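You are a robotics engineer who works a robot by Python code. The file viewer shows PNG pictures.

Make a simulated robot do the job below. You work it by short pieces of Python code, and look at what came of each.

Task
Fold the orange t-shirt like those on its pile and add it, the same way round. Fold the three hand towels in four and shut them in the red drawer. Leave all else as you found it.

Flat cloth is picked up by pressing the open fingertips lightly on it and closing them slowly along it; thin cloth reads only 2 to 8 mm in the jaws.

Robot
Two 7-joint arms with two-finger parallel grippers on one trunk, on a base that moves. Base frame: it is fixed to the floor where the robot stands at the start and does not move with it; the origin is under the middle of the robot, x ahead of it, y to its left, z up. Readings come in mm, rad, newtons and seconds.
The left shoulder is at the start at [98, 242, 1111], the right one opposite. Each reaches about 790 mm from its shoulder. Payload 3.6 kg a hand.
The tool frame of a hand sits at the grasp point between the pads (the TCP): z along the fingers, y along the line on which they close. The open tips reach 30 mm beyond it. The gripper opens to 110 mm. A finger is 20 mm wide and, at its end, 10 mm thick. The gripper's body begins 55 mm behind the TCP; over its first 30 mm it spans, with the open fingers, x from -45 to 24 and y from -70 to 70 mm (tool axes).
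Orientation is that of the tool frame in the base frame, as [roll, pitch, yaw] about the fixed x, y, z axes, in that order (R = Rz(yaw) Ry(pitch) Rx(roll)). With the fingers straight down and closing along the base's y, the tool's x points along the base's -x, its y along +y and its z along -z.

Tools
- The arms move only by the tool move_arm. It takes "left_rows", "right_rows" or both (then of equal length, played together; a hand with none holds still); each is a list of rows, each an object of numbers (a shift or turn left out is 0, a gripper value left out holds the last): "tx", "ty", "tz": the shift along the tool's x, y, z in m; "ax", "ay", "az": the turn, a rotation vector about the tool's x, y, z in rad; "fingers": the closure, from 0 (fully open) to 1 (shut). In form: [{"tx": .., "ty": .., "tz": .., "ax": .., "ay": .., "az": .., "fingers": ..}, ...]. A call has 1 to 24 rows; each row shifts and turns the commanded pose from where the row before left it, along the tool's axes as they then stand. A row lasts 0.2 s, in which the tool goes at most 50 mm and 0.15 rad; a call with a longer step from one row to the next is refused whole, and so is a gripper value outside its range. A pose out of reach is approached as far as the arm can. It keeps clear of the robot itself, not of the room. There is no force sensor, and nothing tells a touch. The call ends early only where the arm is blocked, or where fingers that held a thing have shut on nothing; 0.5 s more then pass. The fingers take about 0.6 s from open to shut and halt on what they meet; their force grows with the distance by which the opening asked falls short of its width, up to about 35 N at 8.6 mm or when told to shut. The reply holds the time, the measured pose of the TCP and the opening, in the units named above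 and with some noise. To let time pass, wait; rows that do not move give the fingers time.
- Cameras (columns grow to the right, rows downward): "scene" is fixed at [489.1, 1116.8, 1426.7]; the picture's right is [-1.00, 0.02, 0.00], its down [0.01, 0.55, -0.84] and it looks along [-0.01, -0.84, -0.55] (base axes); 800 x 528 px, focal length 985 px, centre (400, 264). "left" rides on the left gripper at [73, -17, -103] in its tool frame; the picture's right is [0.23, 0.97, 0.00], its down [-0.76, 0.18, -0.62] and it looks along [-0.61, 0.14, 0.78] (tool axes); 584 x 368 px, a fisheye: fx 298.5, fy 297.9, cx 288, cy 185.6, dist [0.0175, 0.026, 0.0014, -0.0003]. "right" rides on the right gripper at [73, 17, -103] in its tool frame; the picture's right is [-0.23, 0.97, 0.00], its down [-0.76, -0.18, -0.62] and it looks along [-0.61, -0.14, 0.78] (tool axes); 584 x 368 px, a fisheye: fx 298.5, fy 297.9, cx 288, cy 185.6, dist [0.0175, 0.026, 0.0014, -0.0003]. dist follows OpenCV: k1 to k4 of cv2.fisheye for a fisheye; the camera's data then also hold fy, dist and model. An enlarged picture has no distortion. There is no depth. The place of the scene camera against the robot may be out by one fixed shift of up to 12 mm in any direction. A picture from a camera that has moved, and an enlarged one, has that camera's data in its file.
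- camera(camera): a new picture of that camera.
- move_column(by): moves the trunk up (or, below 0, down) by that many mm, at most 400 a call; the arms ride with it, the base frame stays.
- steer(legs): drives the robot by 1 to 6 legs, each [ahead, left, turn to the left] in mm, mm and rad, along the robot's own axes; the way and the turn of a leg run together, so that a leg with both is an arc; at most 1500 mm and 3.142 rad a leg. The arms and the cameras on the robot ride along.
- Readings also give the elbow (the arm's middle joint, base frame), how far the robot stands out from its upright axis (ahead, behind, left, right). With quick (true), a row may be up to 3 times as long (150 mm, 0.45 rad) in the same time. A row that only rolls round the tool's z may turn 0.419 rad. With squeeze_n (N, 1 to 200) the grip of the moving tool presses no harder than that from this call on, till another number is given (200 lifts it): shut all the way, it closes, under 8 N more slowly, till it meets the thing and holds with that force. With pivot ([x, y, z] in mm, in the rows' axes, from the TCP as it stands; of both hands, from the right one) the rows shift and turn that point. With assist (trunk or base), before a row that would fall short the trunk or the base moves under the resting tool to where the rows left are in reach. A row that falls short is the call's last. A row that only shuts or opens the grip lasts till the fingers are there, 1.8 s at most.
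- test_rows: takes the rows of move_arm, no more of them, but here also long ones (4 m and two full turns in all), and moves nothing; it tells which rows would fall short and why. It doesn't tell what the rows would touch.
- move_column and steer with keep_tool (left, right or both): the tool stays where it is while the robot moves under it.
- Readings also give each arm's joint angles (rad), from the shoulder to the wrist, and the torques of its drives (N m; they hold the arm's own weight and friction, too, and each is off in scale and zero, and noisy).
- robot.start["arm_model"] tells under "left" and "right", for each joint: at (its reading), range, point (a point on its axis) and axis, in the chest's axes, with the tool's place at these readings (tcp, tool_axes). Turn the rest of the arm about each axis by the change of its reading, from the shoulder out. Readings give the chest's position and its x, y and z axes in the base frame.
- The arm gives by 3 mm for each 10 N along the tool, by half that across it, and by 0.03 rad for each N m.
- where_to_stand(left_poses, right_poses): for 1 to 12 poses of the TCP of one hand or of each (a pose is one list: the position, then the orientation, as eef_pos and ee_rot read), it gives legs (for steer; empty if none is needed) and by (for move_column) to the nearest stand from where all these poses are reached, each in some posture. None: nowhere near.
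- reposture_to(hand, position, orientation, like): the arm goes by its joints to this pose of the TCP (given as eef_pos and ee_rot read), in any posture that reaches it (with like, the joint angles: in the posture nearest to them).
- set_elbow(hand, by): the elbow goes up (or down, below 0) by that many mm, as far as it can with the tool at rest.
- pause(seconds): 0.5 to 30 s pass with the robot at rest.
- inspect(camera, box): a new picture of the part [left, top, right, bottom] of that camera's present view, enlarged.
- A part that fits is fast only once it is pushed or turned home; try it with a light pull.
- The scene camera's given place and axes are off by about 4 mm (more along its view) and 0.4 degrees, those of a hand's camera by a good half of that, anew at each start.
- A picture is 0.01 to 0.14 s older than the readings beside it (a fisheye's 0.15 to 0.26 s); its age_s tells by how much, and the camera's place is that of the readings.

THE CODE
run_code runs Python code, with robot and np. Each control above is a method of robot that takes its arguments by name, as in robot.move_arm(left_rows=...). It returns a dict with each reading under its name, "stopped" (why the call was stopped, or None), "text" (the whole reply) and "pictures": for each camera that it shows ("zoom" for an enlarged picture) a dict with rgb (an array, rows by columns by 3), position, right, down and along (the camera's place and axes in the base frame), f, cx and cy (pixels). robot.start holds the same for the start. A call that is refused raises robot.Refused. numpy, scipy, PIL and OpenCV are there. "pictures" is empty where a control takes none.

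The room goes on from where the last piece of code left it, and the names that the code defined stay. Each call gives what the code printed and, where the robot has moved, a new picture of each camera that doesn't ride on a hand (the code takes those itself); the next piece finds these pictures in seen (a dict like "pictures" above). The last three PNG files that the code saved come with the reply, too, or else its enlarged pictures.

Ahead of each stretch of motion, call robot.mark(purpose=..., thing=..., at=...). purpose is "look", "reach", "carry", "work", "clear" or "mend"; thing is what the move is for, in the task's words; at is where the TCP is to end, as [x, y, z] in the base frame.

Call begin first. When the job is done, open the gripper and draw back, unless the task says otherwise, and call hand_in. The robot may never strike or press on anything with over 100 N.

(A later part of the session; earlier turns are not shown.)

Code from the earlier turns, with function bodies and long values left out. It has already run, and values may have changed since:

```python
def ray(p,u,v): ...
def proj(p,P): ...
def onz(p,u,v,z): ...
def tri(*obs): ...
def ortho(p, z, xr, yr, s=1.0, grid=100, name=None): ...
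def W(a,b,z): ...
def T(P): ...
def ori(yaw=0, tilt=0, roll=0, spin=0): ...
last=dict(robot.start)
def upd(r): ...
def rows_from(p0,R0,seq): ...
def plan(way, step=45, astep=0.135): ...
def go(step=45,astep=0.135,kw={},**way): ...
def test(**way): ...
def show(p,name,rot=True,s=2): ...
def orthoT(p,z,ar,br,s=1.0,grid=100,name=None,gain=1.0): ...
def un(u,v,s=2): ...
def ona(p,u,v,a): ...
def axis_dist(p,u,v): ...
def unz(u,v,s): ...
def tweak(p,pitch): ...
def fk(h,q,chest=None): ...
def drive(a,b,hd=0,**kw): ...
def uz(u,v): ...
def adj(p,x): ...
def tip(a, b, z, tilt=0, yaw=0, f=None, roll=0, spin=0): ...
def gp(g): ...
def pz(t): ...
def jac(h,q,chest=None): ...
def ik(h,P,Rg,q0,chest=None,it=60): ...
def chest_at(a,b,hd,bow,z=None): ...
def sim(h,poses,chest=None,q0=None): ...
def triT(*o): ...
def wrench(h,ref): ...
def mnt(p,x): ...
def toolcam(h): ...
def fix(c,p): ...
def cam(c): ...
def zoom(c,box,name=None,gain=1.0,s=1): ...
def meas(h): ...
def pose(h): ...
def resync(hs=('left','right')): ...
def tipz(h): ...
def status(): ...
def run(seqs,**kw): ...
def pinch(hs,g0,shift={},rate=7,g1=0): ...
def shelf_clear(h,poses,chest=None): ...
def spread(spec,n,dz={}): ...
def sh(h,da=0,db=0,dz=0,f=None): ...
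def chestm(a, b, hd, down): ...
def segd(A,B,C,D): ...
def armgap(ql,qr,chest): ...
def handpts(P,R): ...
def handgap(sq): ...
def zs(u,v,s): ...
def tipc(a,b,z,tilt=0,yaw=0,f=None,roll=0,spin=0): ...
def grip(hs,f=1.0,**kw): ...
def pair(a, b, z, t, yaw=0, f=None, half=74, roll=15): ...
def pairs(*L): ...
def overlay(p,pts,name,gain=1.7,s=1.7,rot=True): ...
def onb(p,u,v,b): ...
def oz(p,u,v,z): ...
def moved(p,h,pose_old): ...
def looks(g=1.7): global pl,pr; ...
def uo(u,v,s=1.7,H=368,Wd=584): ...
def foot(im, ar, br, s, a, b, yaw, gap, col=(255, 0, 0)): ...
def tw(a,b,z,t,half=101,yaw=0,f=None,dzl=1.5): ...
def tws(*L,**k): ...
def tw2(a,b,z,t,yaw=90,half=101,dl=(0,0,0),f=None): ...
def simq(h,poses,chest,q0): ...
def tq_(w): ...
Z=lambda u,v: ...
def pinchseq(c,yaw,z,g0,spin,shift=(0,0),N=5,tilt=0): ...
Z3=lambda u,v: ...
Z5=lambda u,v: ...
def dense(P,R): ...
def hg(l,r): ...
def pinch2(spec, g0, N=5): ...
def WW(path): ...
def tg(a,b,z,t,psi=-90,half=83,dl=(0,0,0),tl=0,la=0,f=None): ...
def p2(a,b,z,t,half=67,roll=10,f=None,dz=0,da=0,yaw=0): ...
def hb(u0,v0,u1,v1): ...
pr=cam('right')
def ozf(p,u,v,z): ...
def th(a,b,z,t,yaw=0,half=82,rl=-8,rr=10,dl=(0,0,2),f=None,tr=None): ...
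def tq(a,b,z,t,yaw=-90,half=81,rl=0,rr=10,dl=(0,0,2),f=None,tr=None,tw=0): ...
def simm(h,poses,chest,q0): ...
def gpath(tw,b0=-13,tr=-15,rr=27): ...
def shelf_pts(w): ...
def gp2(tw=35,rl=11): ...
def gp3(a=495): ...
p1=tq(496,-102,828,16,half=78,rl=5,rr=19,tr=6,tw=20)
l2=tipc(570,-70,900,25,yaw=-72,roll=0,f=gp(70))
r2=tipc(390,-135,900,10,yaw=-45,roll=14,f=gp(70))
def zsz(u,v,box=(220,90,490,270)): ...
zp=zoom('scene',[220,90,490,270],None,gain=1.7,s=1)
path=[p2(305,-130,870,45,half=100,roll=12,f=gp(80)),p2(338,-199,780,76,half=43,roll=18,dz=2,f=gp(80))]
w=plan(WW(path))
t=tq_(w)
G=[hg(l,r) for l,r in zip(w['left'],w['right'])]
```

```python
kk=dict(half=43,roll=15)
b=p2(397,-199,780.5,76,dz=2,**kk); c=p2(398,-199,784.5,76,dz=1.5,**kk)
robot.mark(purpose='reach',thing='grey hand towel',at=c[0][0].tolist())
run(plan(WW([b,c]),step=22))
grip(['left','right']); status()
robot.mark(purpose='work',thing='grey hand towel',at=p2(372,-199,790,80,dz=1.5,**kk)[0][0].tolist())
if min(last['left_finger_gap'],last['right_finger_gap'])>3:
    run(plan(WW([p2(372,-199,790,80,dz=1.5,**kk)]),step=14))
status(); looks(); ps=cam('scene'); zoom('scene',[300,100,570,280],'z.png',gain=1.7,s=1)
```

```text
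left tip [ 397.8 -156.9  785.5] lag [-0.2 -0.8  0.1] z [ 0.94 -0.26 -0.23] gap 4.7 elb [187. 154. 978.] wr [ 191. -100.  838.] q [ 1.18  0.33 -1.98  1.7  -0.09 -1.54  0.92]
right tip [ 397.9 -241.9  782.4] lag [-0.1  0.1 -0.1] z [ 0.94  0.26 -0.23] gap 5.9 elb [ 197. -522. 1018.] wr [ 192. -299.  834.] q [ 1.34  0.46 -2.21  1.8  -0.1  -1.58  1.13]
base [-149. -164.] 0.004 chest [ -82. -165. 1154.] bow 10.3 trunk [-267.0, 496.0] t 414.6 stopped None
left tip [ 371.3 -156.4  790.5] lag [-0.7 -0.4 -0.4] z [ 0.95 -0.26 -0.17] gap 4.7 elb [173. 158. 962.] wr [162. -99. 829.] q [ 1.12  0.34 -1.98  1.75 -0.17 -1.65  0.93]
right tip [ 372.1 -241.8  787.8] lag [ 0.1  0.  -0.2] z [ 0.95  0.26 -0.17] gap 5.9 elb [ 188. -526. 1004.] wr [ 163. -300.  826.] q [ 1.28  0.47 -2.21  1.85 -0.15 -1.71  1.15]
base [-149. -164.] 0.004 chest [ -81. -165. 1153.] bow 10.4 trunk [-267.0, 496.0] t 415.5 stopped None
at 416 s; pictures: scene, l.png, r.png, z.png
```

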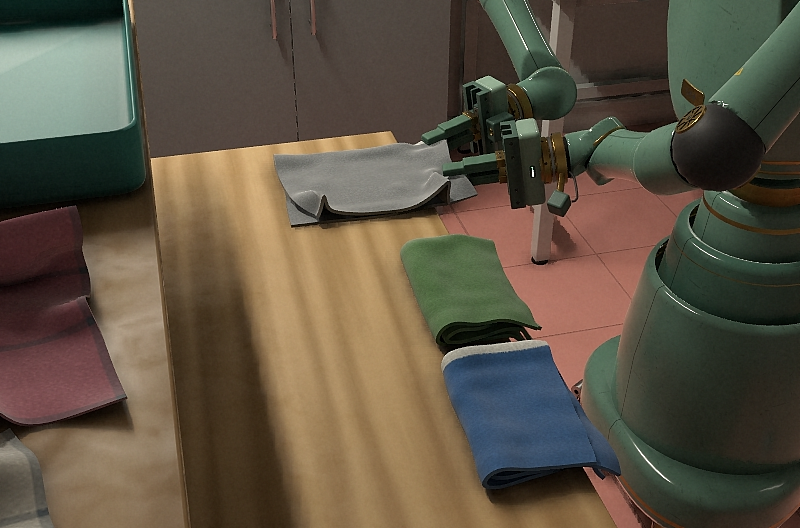

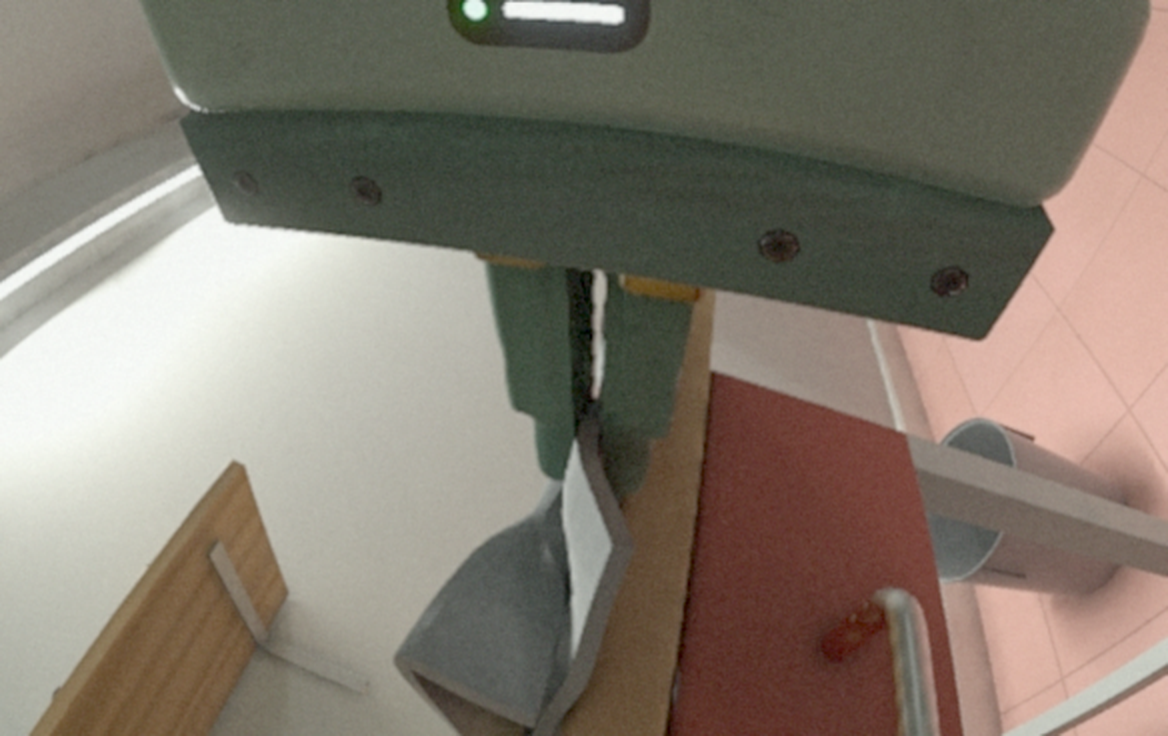

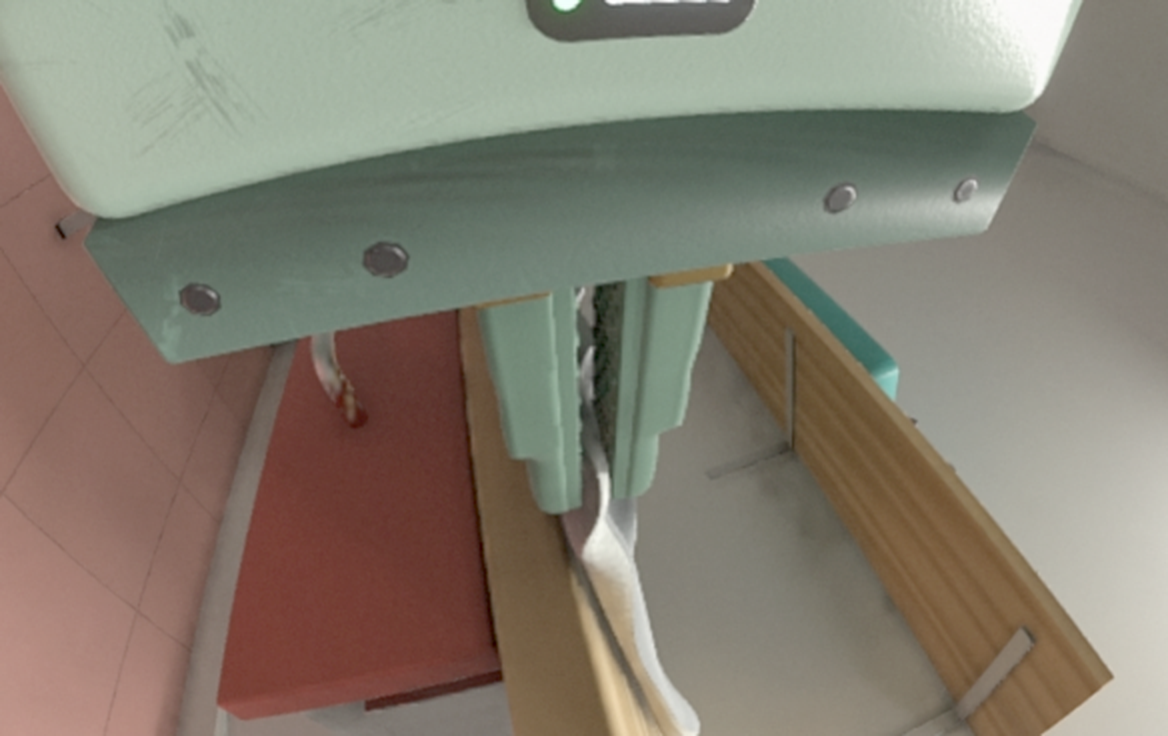

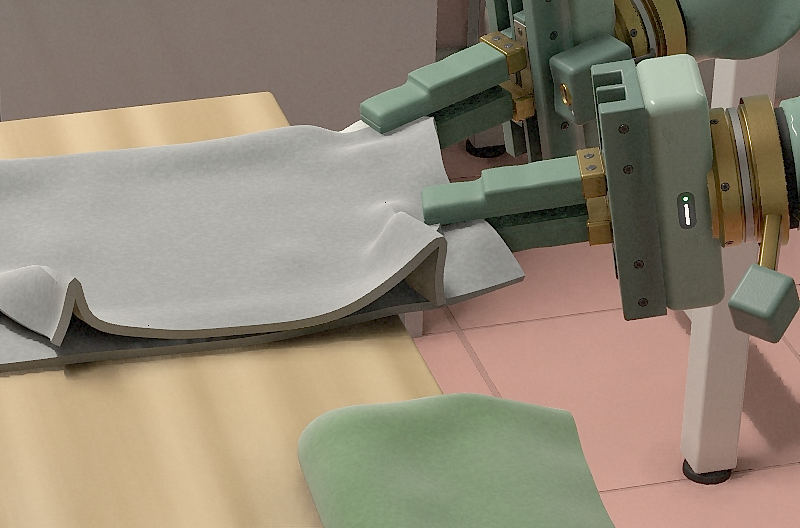

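```python
def lc(a,b,z,t=80,roll=15,f=None): return tipc(a,b,z,t,roll=-roll,spin=90,f=f)
robot.mark(purpose='mend',thing='grey hand towel',at=lc(396,-108,785)[0].tolist())
grip(['left'],gp(28))
run(plan(dict(left=[lc(396,-158,787,82,13),lc(397,-135,785,82,12)]),step=12))
zoom('scene',[340,120,520,240],'z0.png',gain=1.7,s=1)
run(plan(dict(left=[lc(397,-106,784,82,10)]),step=10))
status(); pl=cam('left'); show(pl,'l.png'); zoom('scene',[340,120,520,240],'z.png',gain=1.7,s=1)
```

```text
left tip [ 396.4 -106.6  784.2] lag [-0.6 -0.5  0.5] z [ 0.97 -0.17 -0.14] gap 27.7 elb [167. 179. 965.] wr [182. -69. 816.] q [ 1.11  0.42 -1.97  1.7  -0.2  -1.65  0.98]
right tip [ 372.5 -242.   787.8] lag [ 0.5 -0.1 -0.2] z [ 0.95  0.26 -0.17] gap 5.9 elb [ 188. -526. 1004.] wr [ 164. -300.  826.] q [ 1.28  0.47 -2.21  1.84 -0.15 -1.71  1.15]
base [-149. -164.] 0.004 chest [ -82. -165. 1154.] bow 10.3 trunk [-267.0, 496.0] t 418.7 stopped None
at 419 s; pictures: scene, z0.png, l.png, z.png
```

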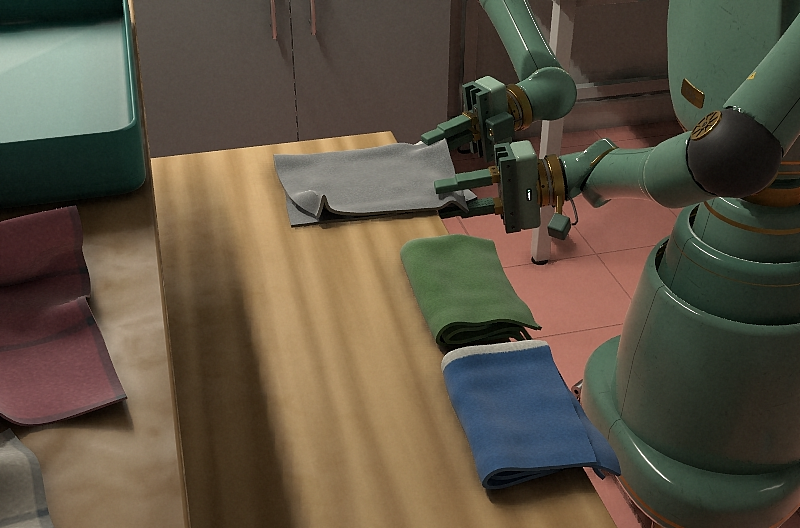

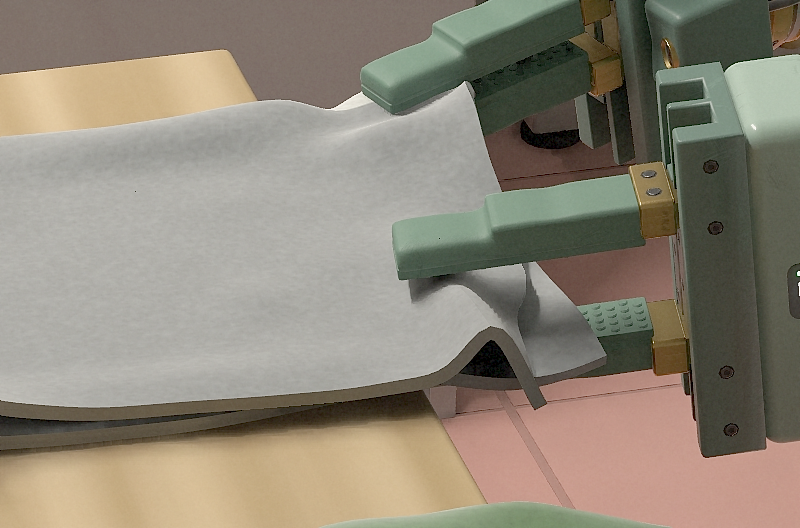

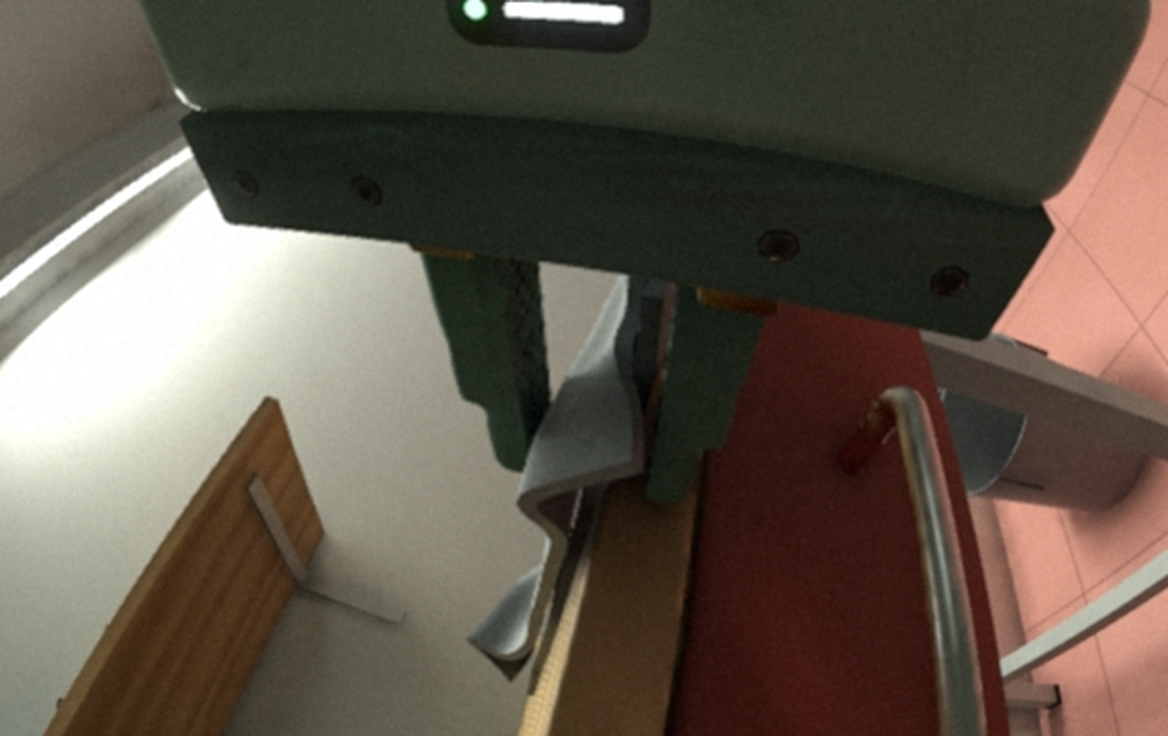

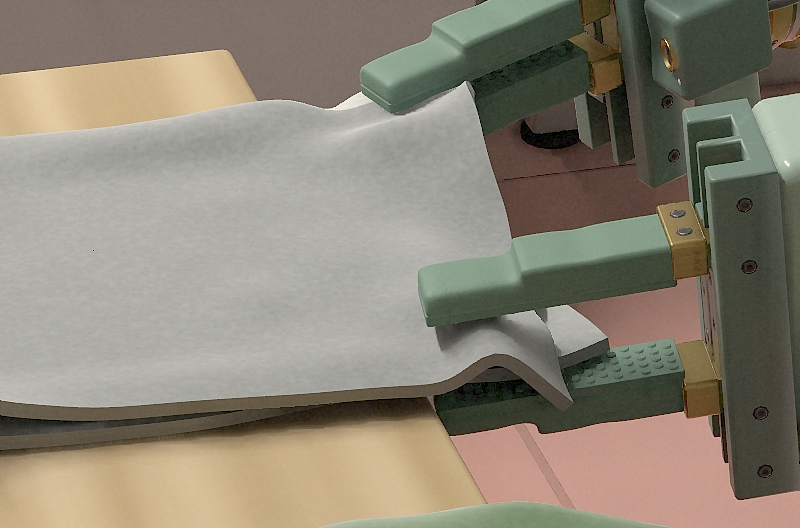

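```python
run(plan(dict(left=[lc(392,-108,786,82,10,f=gp(20)),lc(385,-110,788,81,10,f=gp(14)),lc(377,-112,790,80,10,f=gp(12))]),step=10))
zoom('scene',[340,120,520,240],'z0.png',gain=1.7,s=1)
grip(['left'])
status(); pl=cam('left'); show(pl,'l.png'); zoom('scene',[340,120,520,240],'z.png',gain=1.7,s=1)
```

```text
left tip [ 376.6 -112.6  789.8] lag [-0.4 -0.6 -0. ] z [ 0.97 -0.17 -0.17] gap 5.2 elb [165. 182. 963.] wr [163. -75. 828.] q [ 1.1   0.42 -1.96  1.79 -0.15 -1.71  0.95]
right tip [ 372.4 -242.   787.8] lag [ 0.4 -0.  -0.2] z [ 0.95  0.26 -0.17] gap 5.9 elb [ 188. -526. 1004.] wr [ 163. -299.  825.] q [ 1.28  0.47 -2.21  1.85 -0.14 -1.71  1.15]
base [-149. -164.] 0.004 chest [ -81. -165. 1153.] bow 10.4 trunk [-267.0, 496.0] t 420.8 stopped None
at 421 s; pictures: scene, z0.png, l.png, z.png
```

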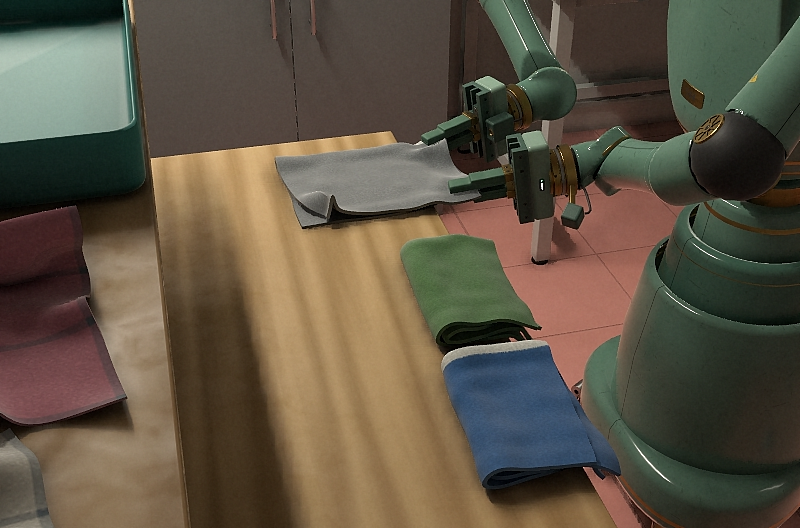

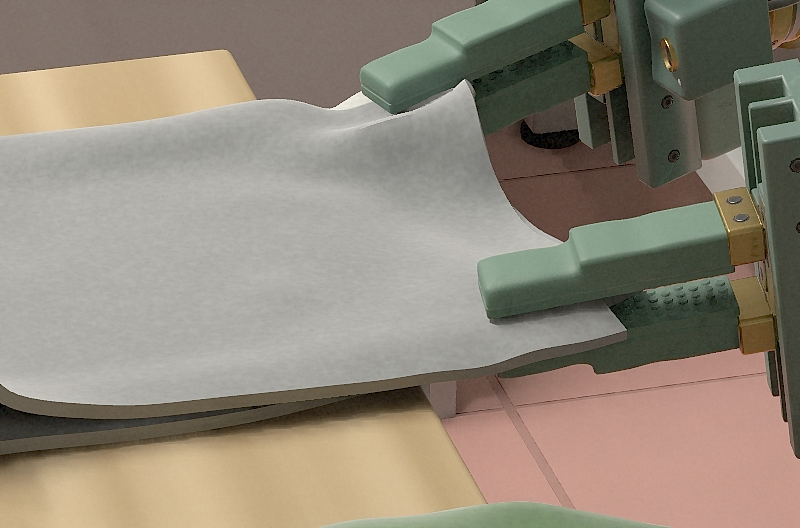

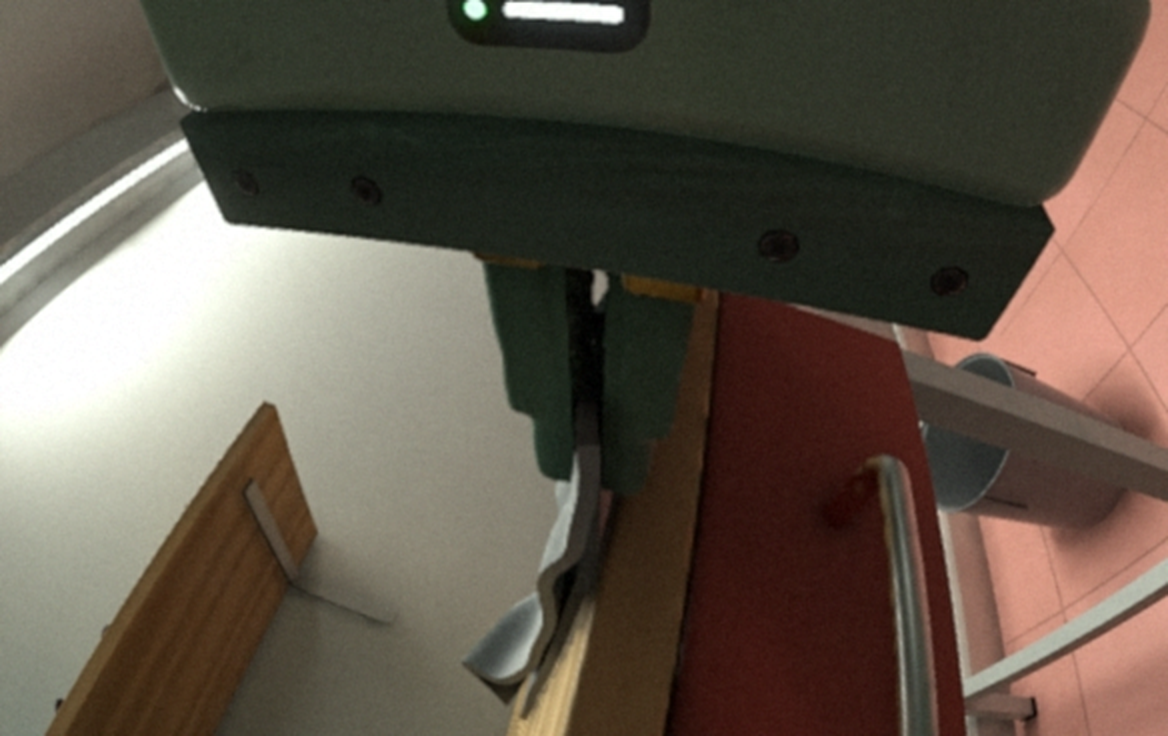

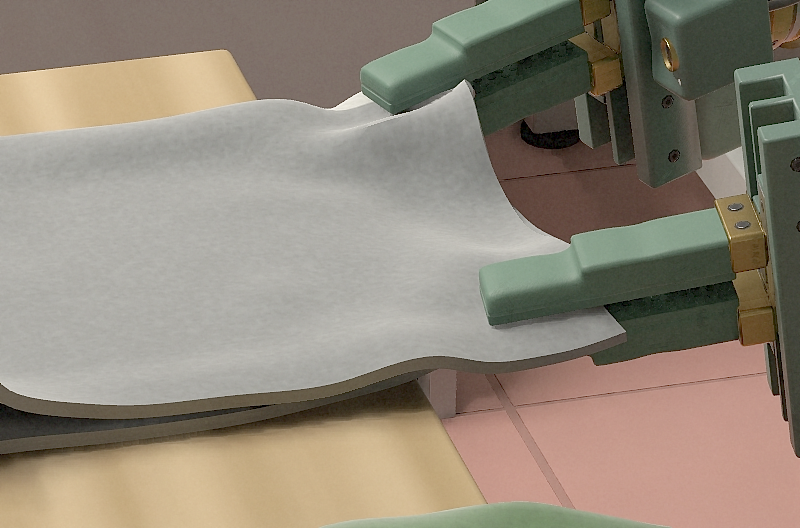

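```python
status(); looks(); ps=cam('scene')
zp=zoom('scene',[250,110,520,270],'z.png',gain=1.7,s=1)
print('far fold',oz(ps,276,157,790),'far free low',oz(ps,302,227,780),'near free top',onb(ps,481,195,-85),onb(ps,481,195,-92),'near fold',onb(ps,446,141,-255))
```

```text
left tip [ 376.6 -112.6  789.8] lag [-0.4 -0.6 -0. ] z [ 0.97 -0.17 -0.17] gap 5.2 elb [165. 182. 963.] wr [163. -75. 828.] q [ 1.1   0.42 -1.96  1.79 -0.15 -1.71  0.95]
right tip [ 372.4 -242.   787.8] lag [ 0.4 -0.  -0.2] z [ 0.95  0.26 -0.17] gap 5.9 elb [ 188. -526. 1004.] wr [ 163. -299.  825.] q [ 1.28  0.47 -2.21  1.85 -0.14 -1.71  1.15]
base [-149. -164.] 0.004 chest [ -81. -165. 1153.] bow 10.4 trunk [-267.0, 496.0] t 420.8 stopped None
far fold [ 587. -261.  790.] far free low [582. -83. 780.] near free top [345. -85. 792.] [343. -92. 788.] near fold [ 341. -255.  788.]
at 421 s; pictures: l.png, r.png, z.png
```

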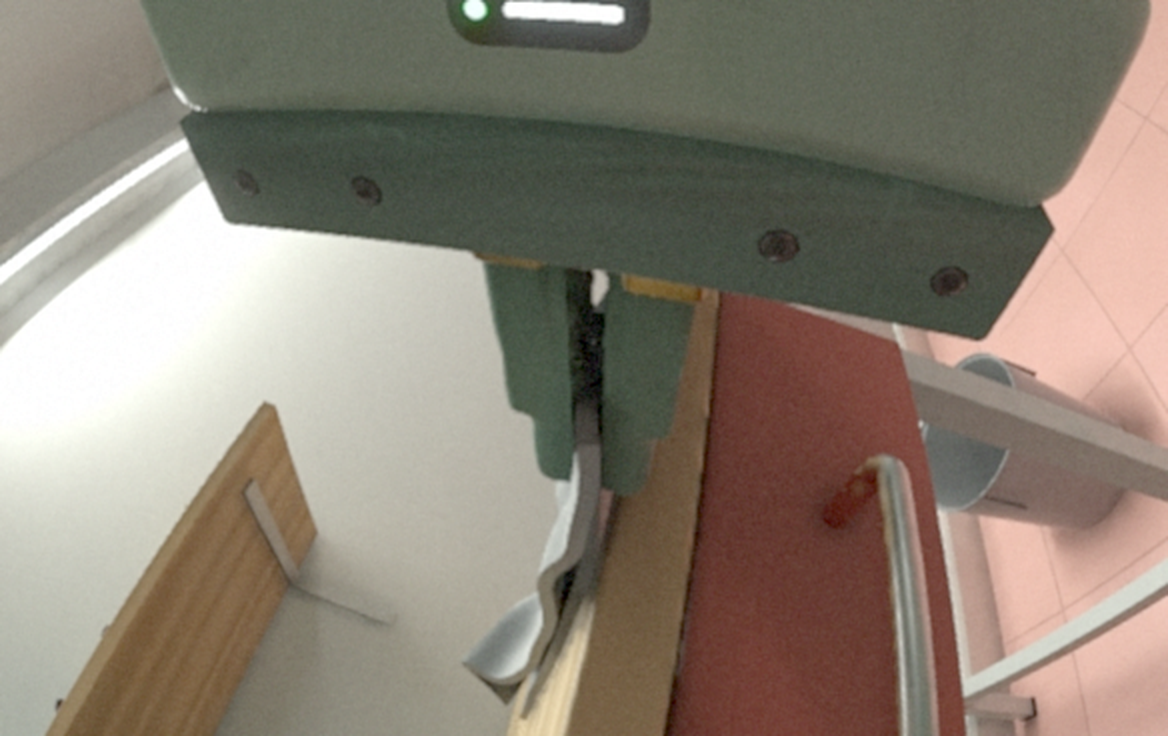

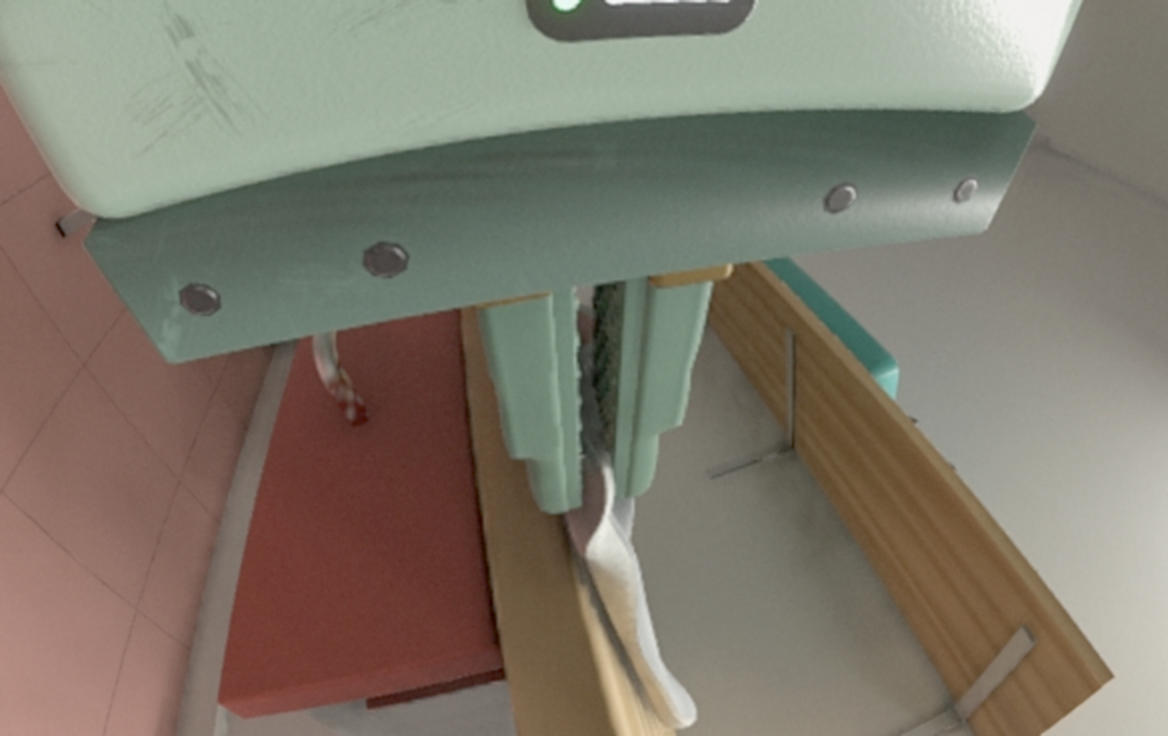

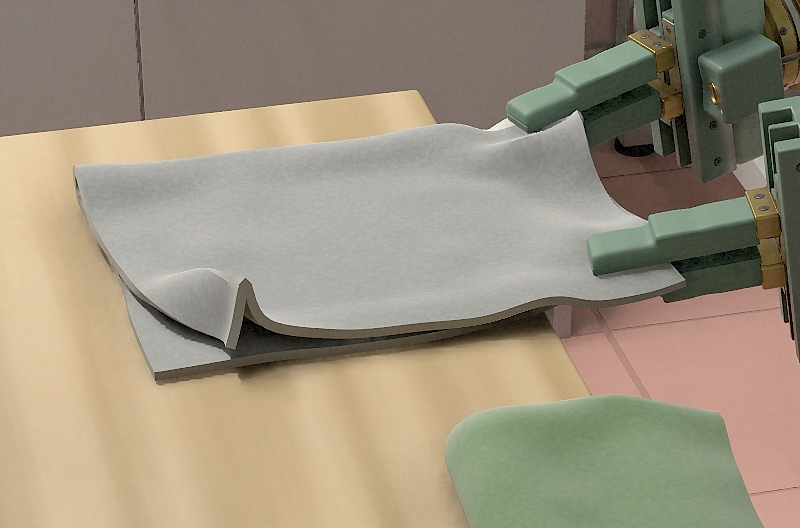

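```python
def p3(a,b,z,t,f=None,half=64.7,off=3.5):
    d=np.array([np.sin(np.radians(t)),-np.cos(np.radians(t))])*off
    return tipc(a+d[0],b+half,z+1.5+d[1],t,roll=-10,spin=90,f=f),tipc(a-d[0],b-half,z-1.5-d[1],t,roll=14,spin=-90,f=f)
path=[p3(378,-175,818,72),p3(400,-145,900,52),p3(390,-105,982,30),p3(362,-95,1014,22)]
w=plan(WW(path),step=40); t=tq_(w); print(t,min(hg(l,r) for l,r in zip(w['left'],w['right'])))
if 'every row' in t:
    robot.mark(purpose='work',thing='grey hand towel',at=path[-1][0][0].tolist())
    run(w); status(); looks()
    ps=cam('scene'); zoom('scene',[350,0,590,260],'z1.png',gain=1.6,s=1)
```

```text
every row is in reach 77
left tip [ 362.3  -31.9 1011.5] lag [-0.9 -1.4  0.9] z [ 0.37 -0.18 -0.91] gap 5.0 elb [ 175.  276. 1194.] wr [ 281.    8. 1214.] q [ 1.93  0.78 -1.57  2.07  1.9  -1.6   0.19]
right tip [ 360.7 -159.5 1014. ] lag [-0.1  0.1  0.5] z [ 0.37  0.25 -0.9 ] gap 5.8 elb [ 222. -495. 1251.] wr [ 279. -214. 1214.] q [ 2.11  0.38 -1.77  1.9   1.86 -1.34  0.34]
base [-149. -164.] 0.004 chest [ -82. -165. 1154.] bow 10.3 trunk [-267.0, 496.0] t 423.3 stopped None
at 425 s; pictures: scene, l.png, r.png, z1.png
```

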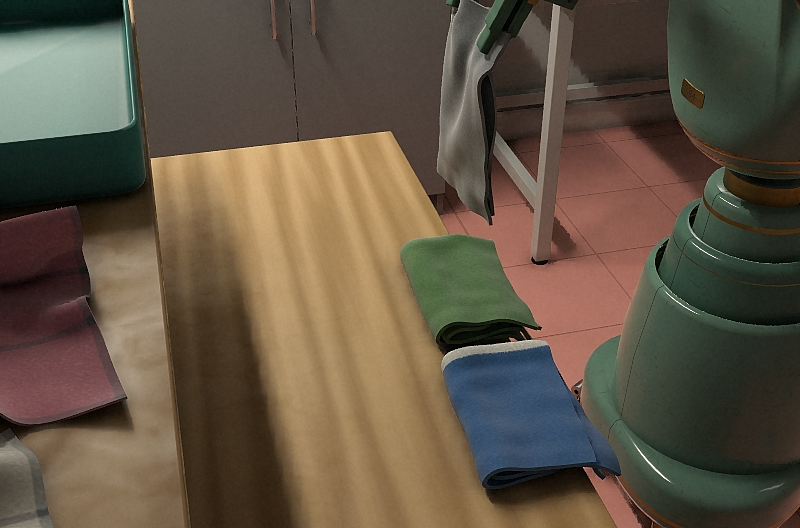

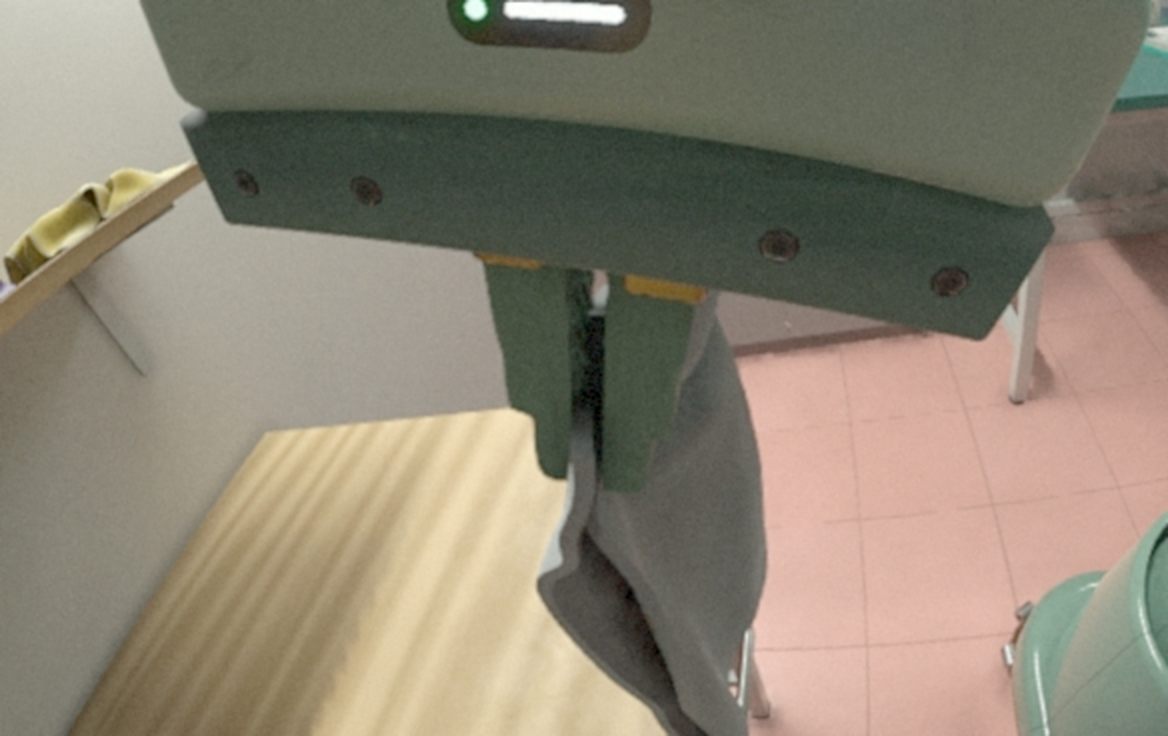

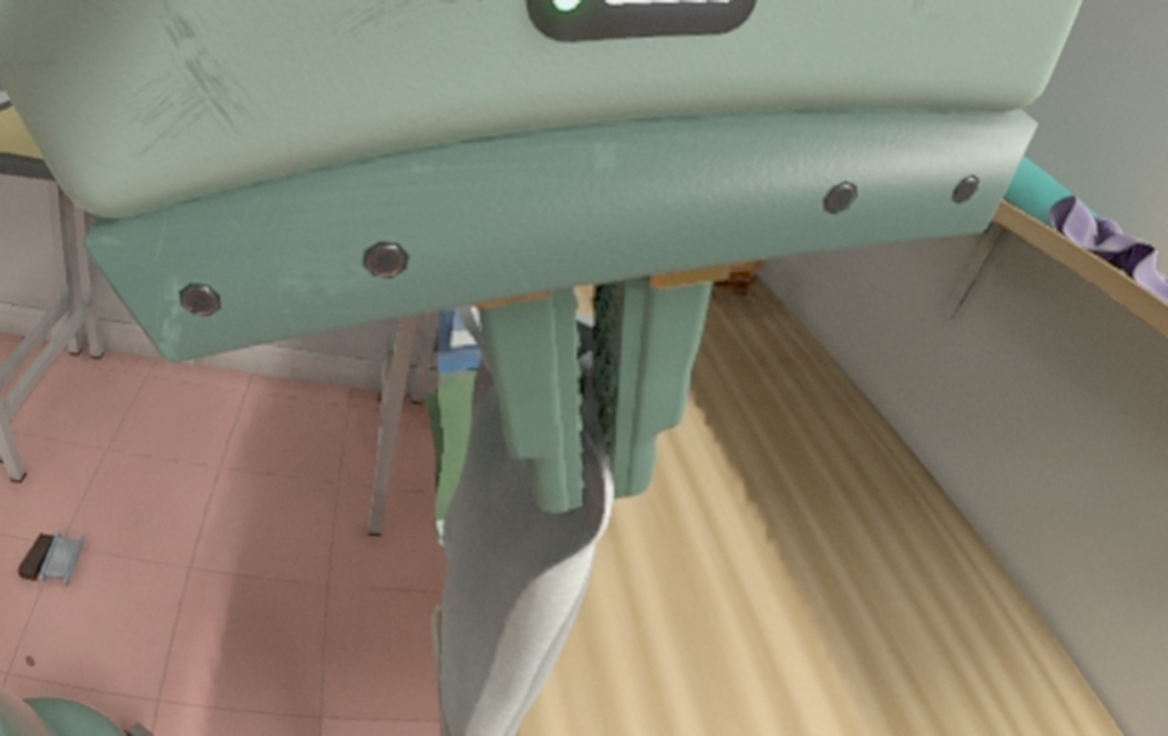

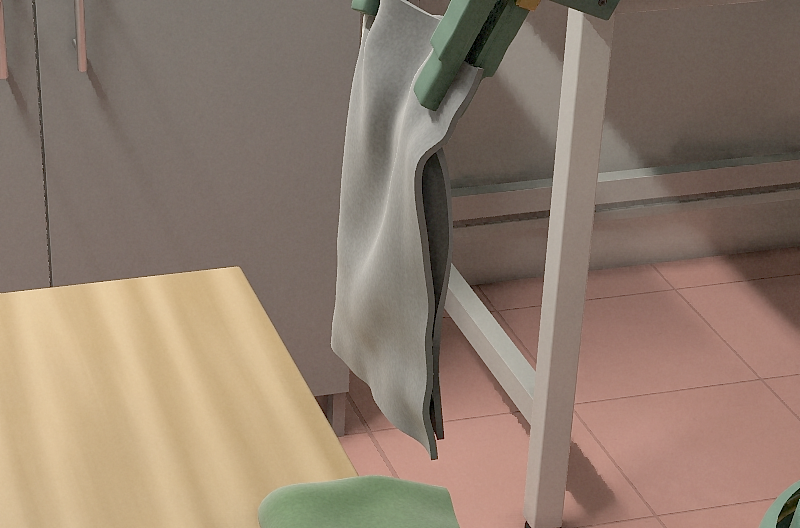

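```python
print(onb(ps,437,171,-178),onb(ps,492,225,-5))
path=[p3(364,-98,952,25),p3(405,-98,922,34),p3(460,-98,890,46),p3(508,-98,876,55)]
w=plan(WW(path),step=32); t=tq_(w); print(t)
if 'every row' in t:
    robot.mark(purpose='work',thing='grey hand towel',at=path[-1][0][0].tolist())
    run(w); status(); looks()
    ps=cam('scene'); zoom('scene',[290,90,560,290],'z1.png',gain=1.6,s=1)
```

```text
[ 377. -178.  783.] [358.  -5. 795.]
every row is in reach
left tip [509.8 -34.3 874.4] lag [-1.  -0.9 -0. ] z [ 0.8  -0.18 -0.57] gap 5.0 elb [ 186.  247. 1063.] wr [ 333.    5. 1001.] q [ 1.42  0.66 -1.61  1.75  0.61 -1.08  0.17]
right tip [ 504.2 -163.1  875. ] lag [-0.8 -0.3  0.1] z [ 0.79  0.24 -0.56] gap 5.8 elb [ 244. -468. 1114.] wr [ 330. -216. 1001.] q [ 1.67  0.29 -1.94  1.6   0.67 -1.1   0.54]
base [-149. -164.] 0.004 chest [ -81. -164. 1153.] bow 10.4 trunk [-267.0, 496.0] t 429.1 stopped None
at 430 s; pictures: scene, l.png, r.png, z1.png
```

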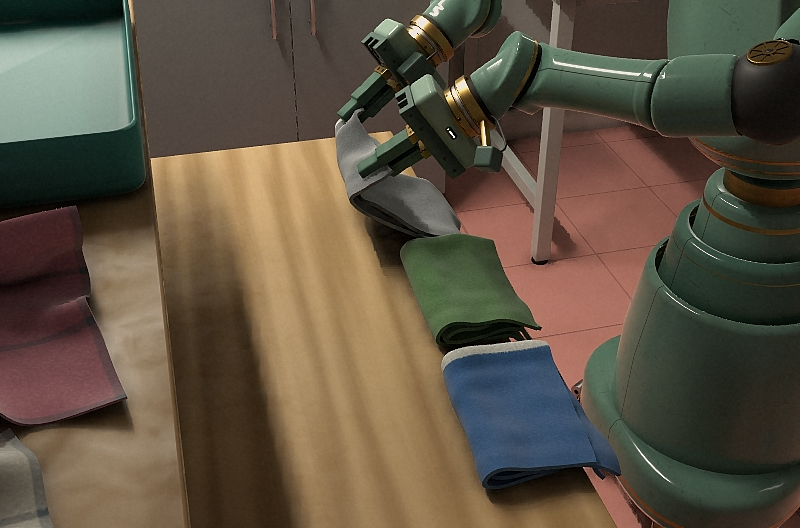

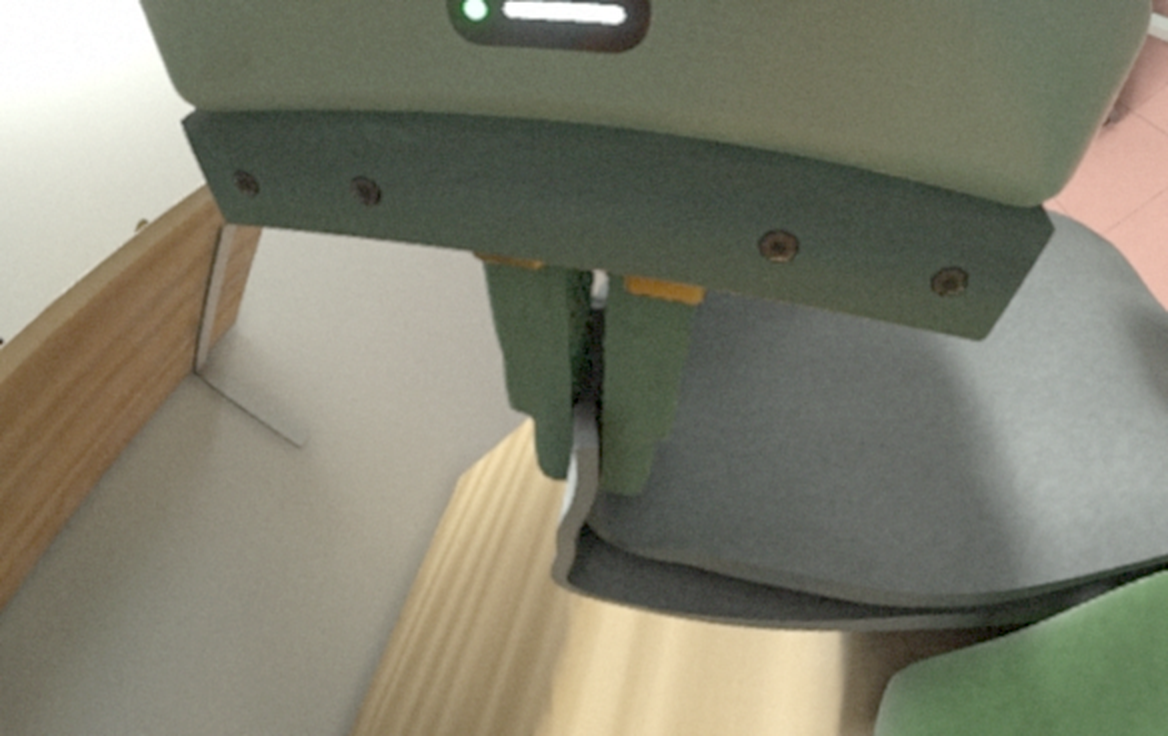

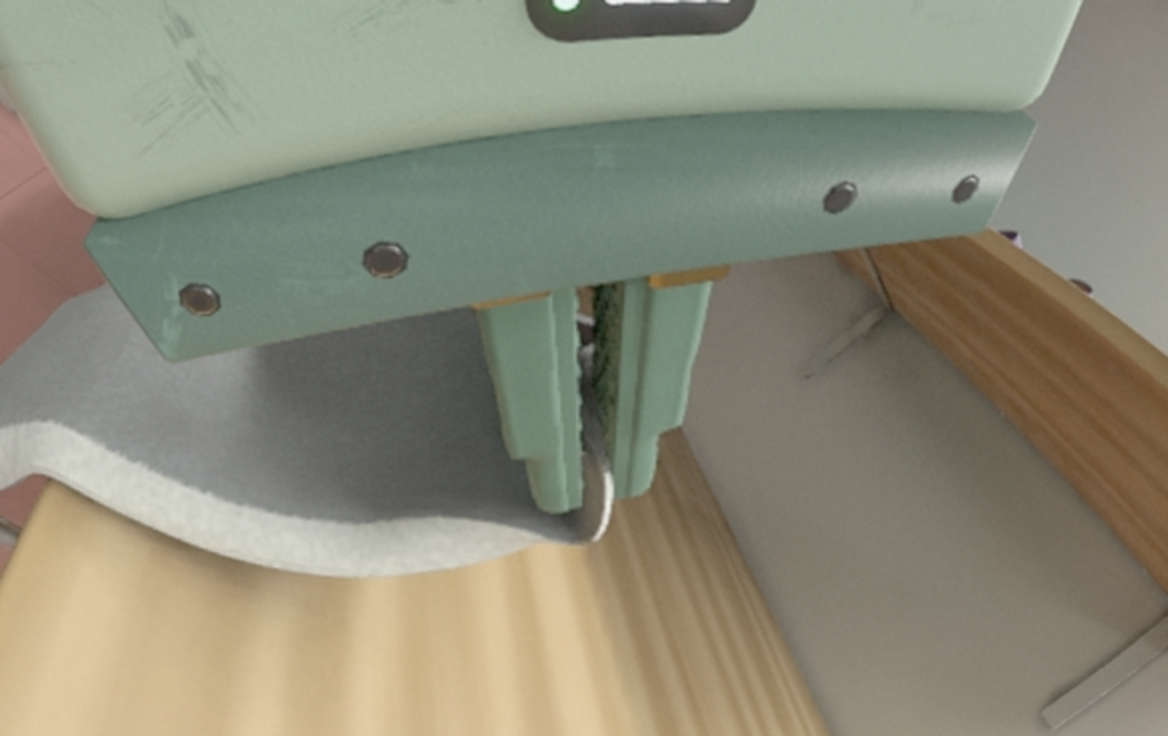

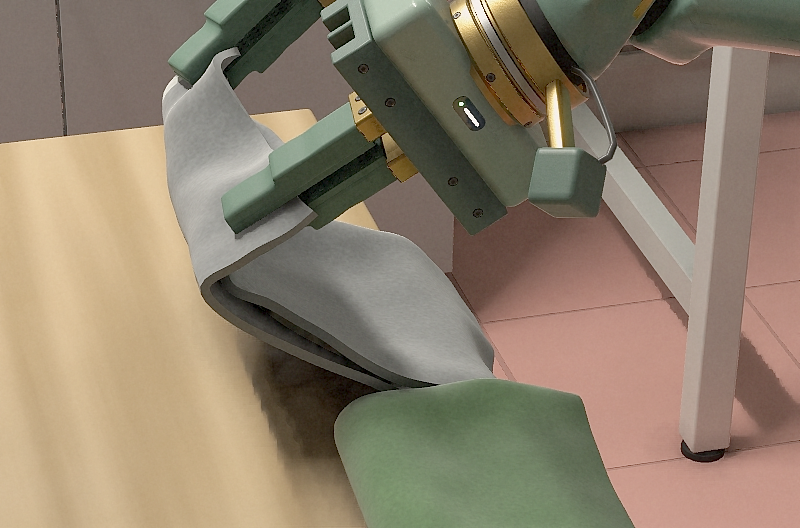

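```python
pts=[(600,500),(590,540),(545,545),(480,565),(370,577),(240,560),(130,515),(40,475),(0,490)]
for bb in (-175,-182):
    Q=np.array([onb(pr,*un(u,v),bb) for u,v in pts]); print(bb,Q[:,[0,2]].tolist(),np.cumsum(np.linalg.norm(np.diff(Q,axis=0),axis=1)).round(0))
pts=[(560,580),(620,605),(720,622),(840,630),(1000,627),(1100,597),(1167,568)]
for bb in (-5,-10):
    Q=np.array([onb(pl,*un(u,v),bb) for u,v in pts]); print(bb,Q[:,[0,2]].tolist(),np.cumsum(np.linalg.norm(np.diff(Q,axis=0),axis=1)).round(0))
z=zoom('scene',[400,160,490,250],'z1.png',gain=1.8,s=1)
print([onb(ps,u,v,b) for u,v,b in ((432,180,-180),(446,197,-130),(461,222,-50),(460,234,-10))])
```

```text
-175 [[502.0, 878.0], [513.0, 867.0], [505.0, 859.0], [498.0, 843.0], [479.0, 821.0], [450.0, 805.0], [422.0, 801.0], [399.0, 798.0], [392.0, 783.0]] [ 16.  27.  44.  73. 107. 135. 158. 175.]
-182 [[495.0, 882.0], [504.0, 872.0], [497.0, 864.0], [490.0, 850.0], [473.0, 830.0], [447.0, 815.0], [421.0, 812.0], [400.0, 808.0], [393.0, 795.0]] [ 13.  24.  40.  66.  96. 122. 144. 158.]
-5 [[528.0, 868.0], [525.0, 851.0], [509.0, 829.0], [487.0, 807.0], [454.0, 778.0], [427.0, 772.0], [409.0, 772.0]] [ 17.  44.  76. 120. 147. 165.]
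-10 [[537.0, 864.0], [533.0, 845.0], [516.0, 822.0], [493.0, 798.0], [457.0, 767.0], [429.0, 761.0], [409.0, 761.0]] [ 19.  48.  81. 129. 157. 177.]
[array([ 384., -180.,  769.]), array([ 378., -130.,  769.]), array([383., -50., 777.]), array([397., -10., 785.])]
at 430 s; pictures: z1.png
```

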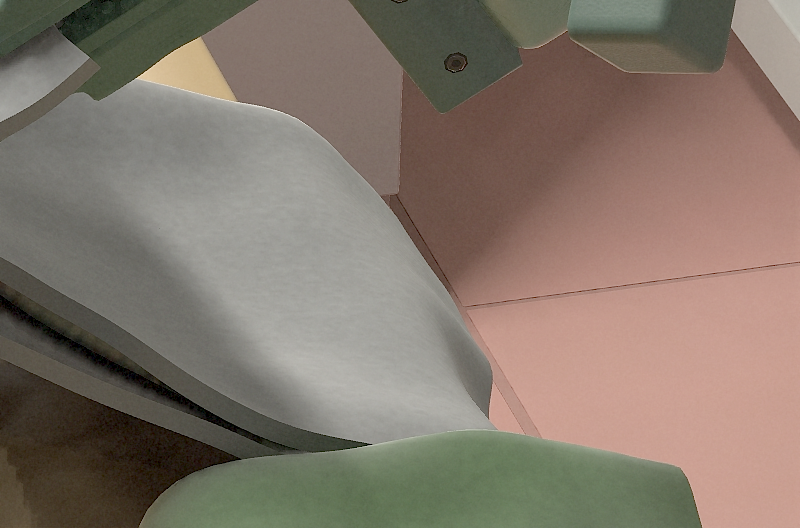

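```python
path=[p3(521,-98,873,57,off=2),p3(512,-98,848,61,off=2),p3(470,-98,830,68)]
w=plan(WW(path),step=22); t=tq_(w); print(t)
if 'every row' in t:
    robot.mark(purpose='work',thing='grey hand towel',at=p3(412,-98,812,79)[0][0].tolist())
    run(w); status(); looks()
    ps=cam('scene'); zoom('scene',[300,110,570,290],'z1.png',gain=1.6,s=1)
```

```text
every row is in reach
left tip [473.2 -33.9 830.1] lag [-0.  -0.5  0.5] z [ 0.91 -0.18 -0.37] gap 5.0 elb [ 150.  252. 1002.] wr [272.   5. 912.] q [ 1.15  0.68 -1.59  1.81  0.02 -1.13  0.44]
right tip [ 467.  -162.8  829.4] lag [ 0.3 -0.2  0.5] z [ 0.9   0.24 -0.36] gap 5.8 elb [ 225. -471. 1041.] wr [ 269. -217.  910.] q [ 1.42  0.3  -1.96  1.65  0.22 -1.33  0.79]
base [-149. -164.] 0.004 chest [ -82. -165. 1154.] bow 10.3 trunk [-267.0, 496.0] t 431.4 stopped None
at 431 s; pictures: scene, l.png, r.png, z1.png
```

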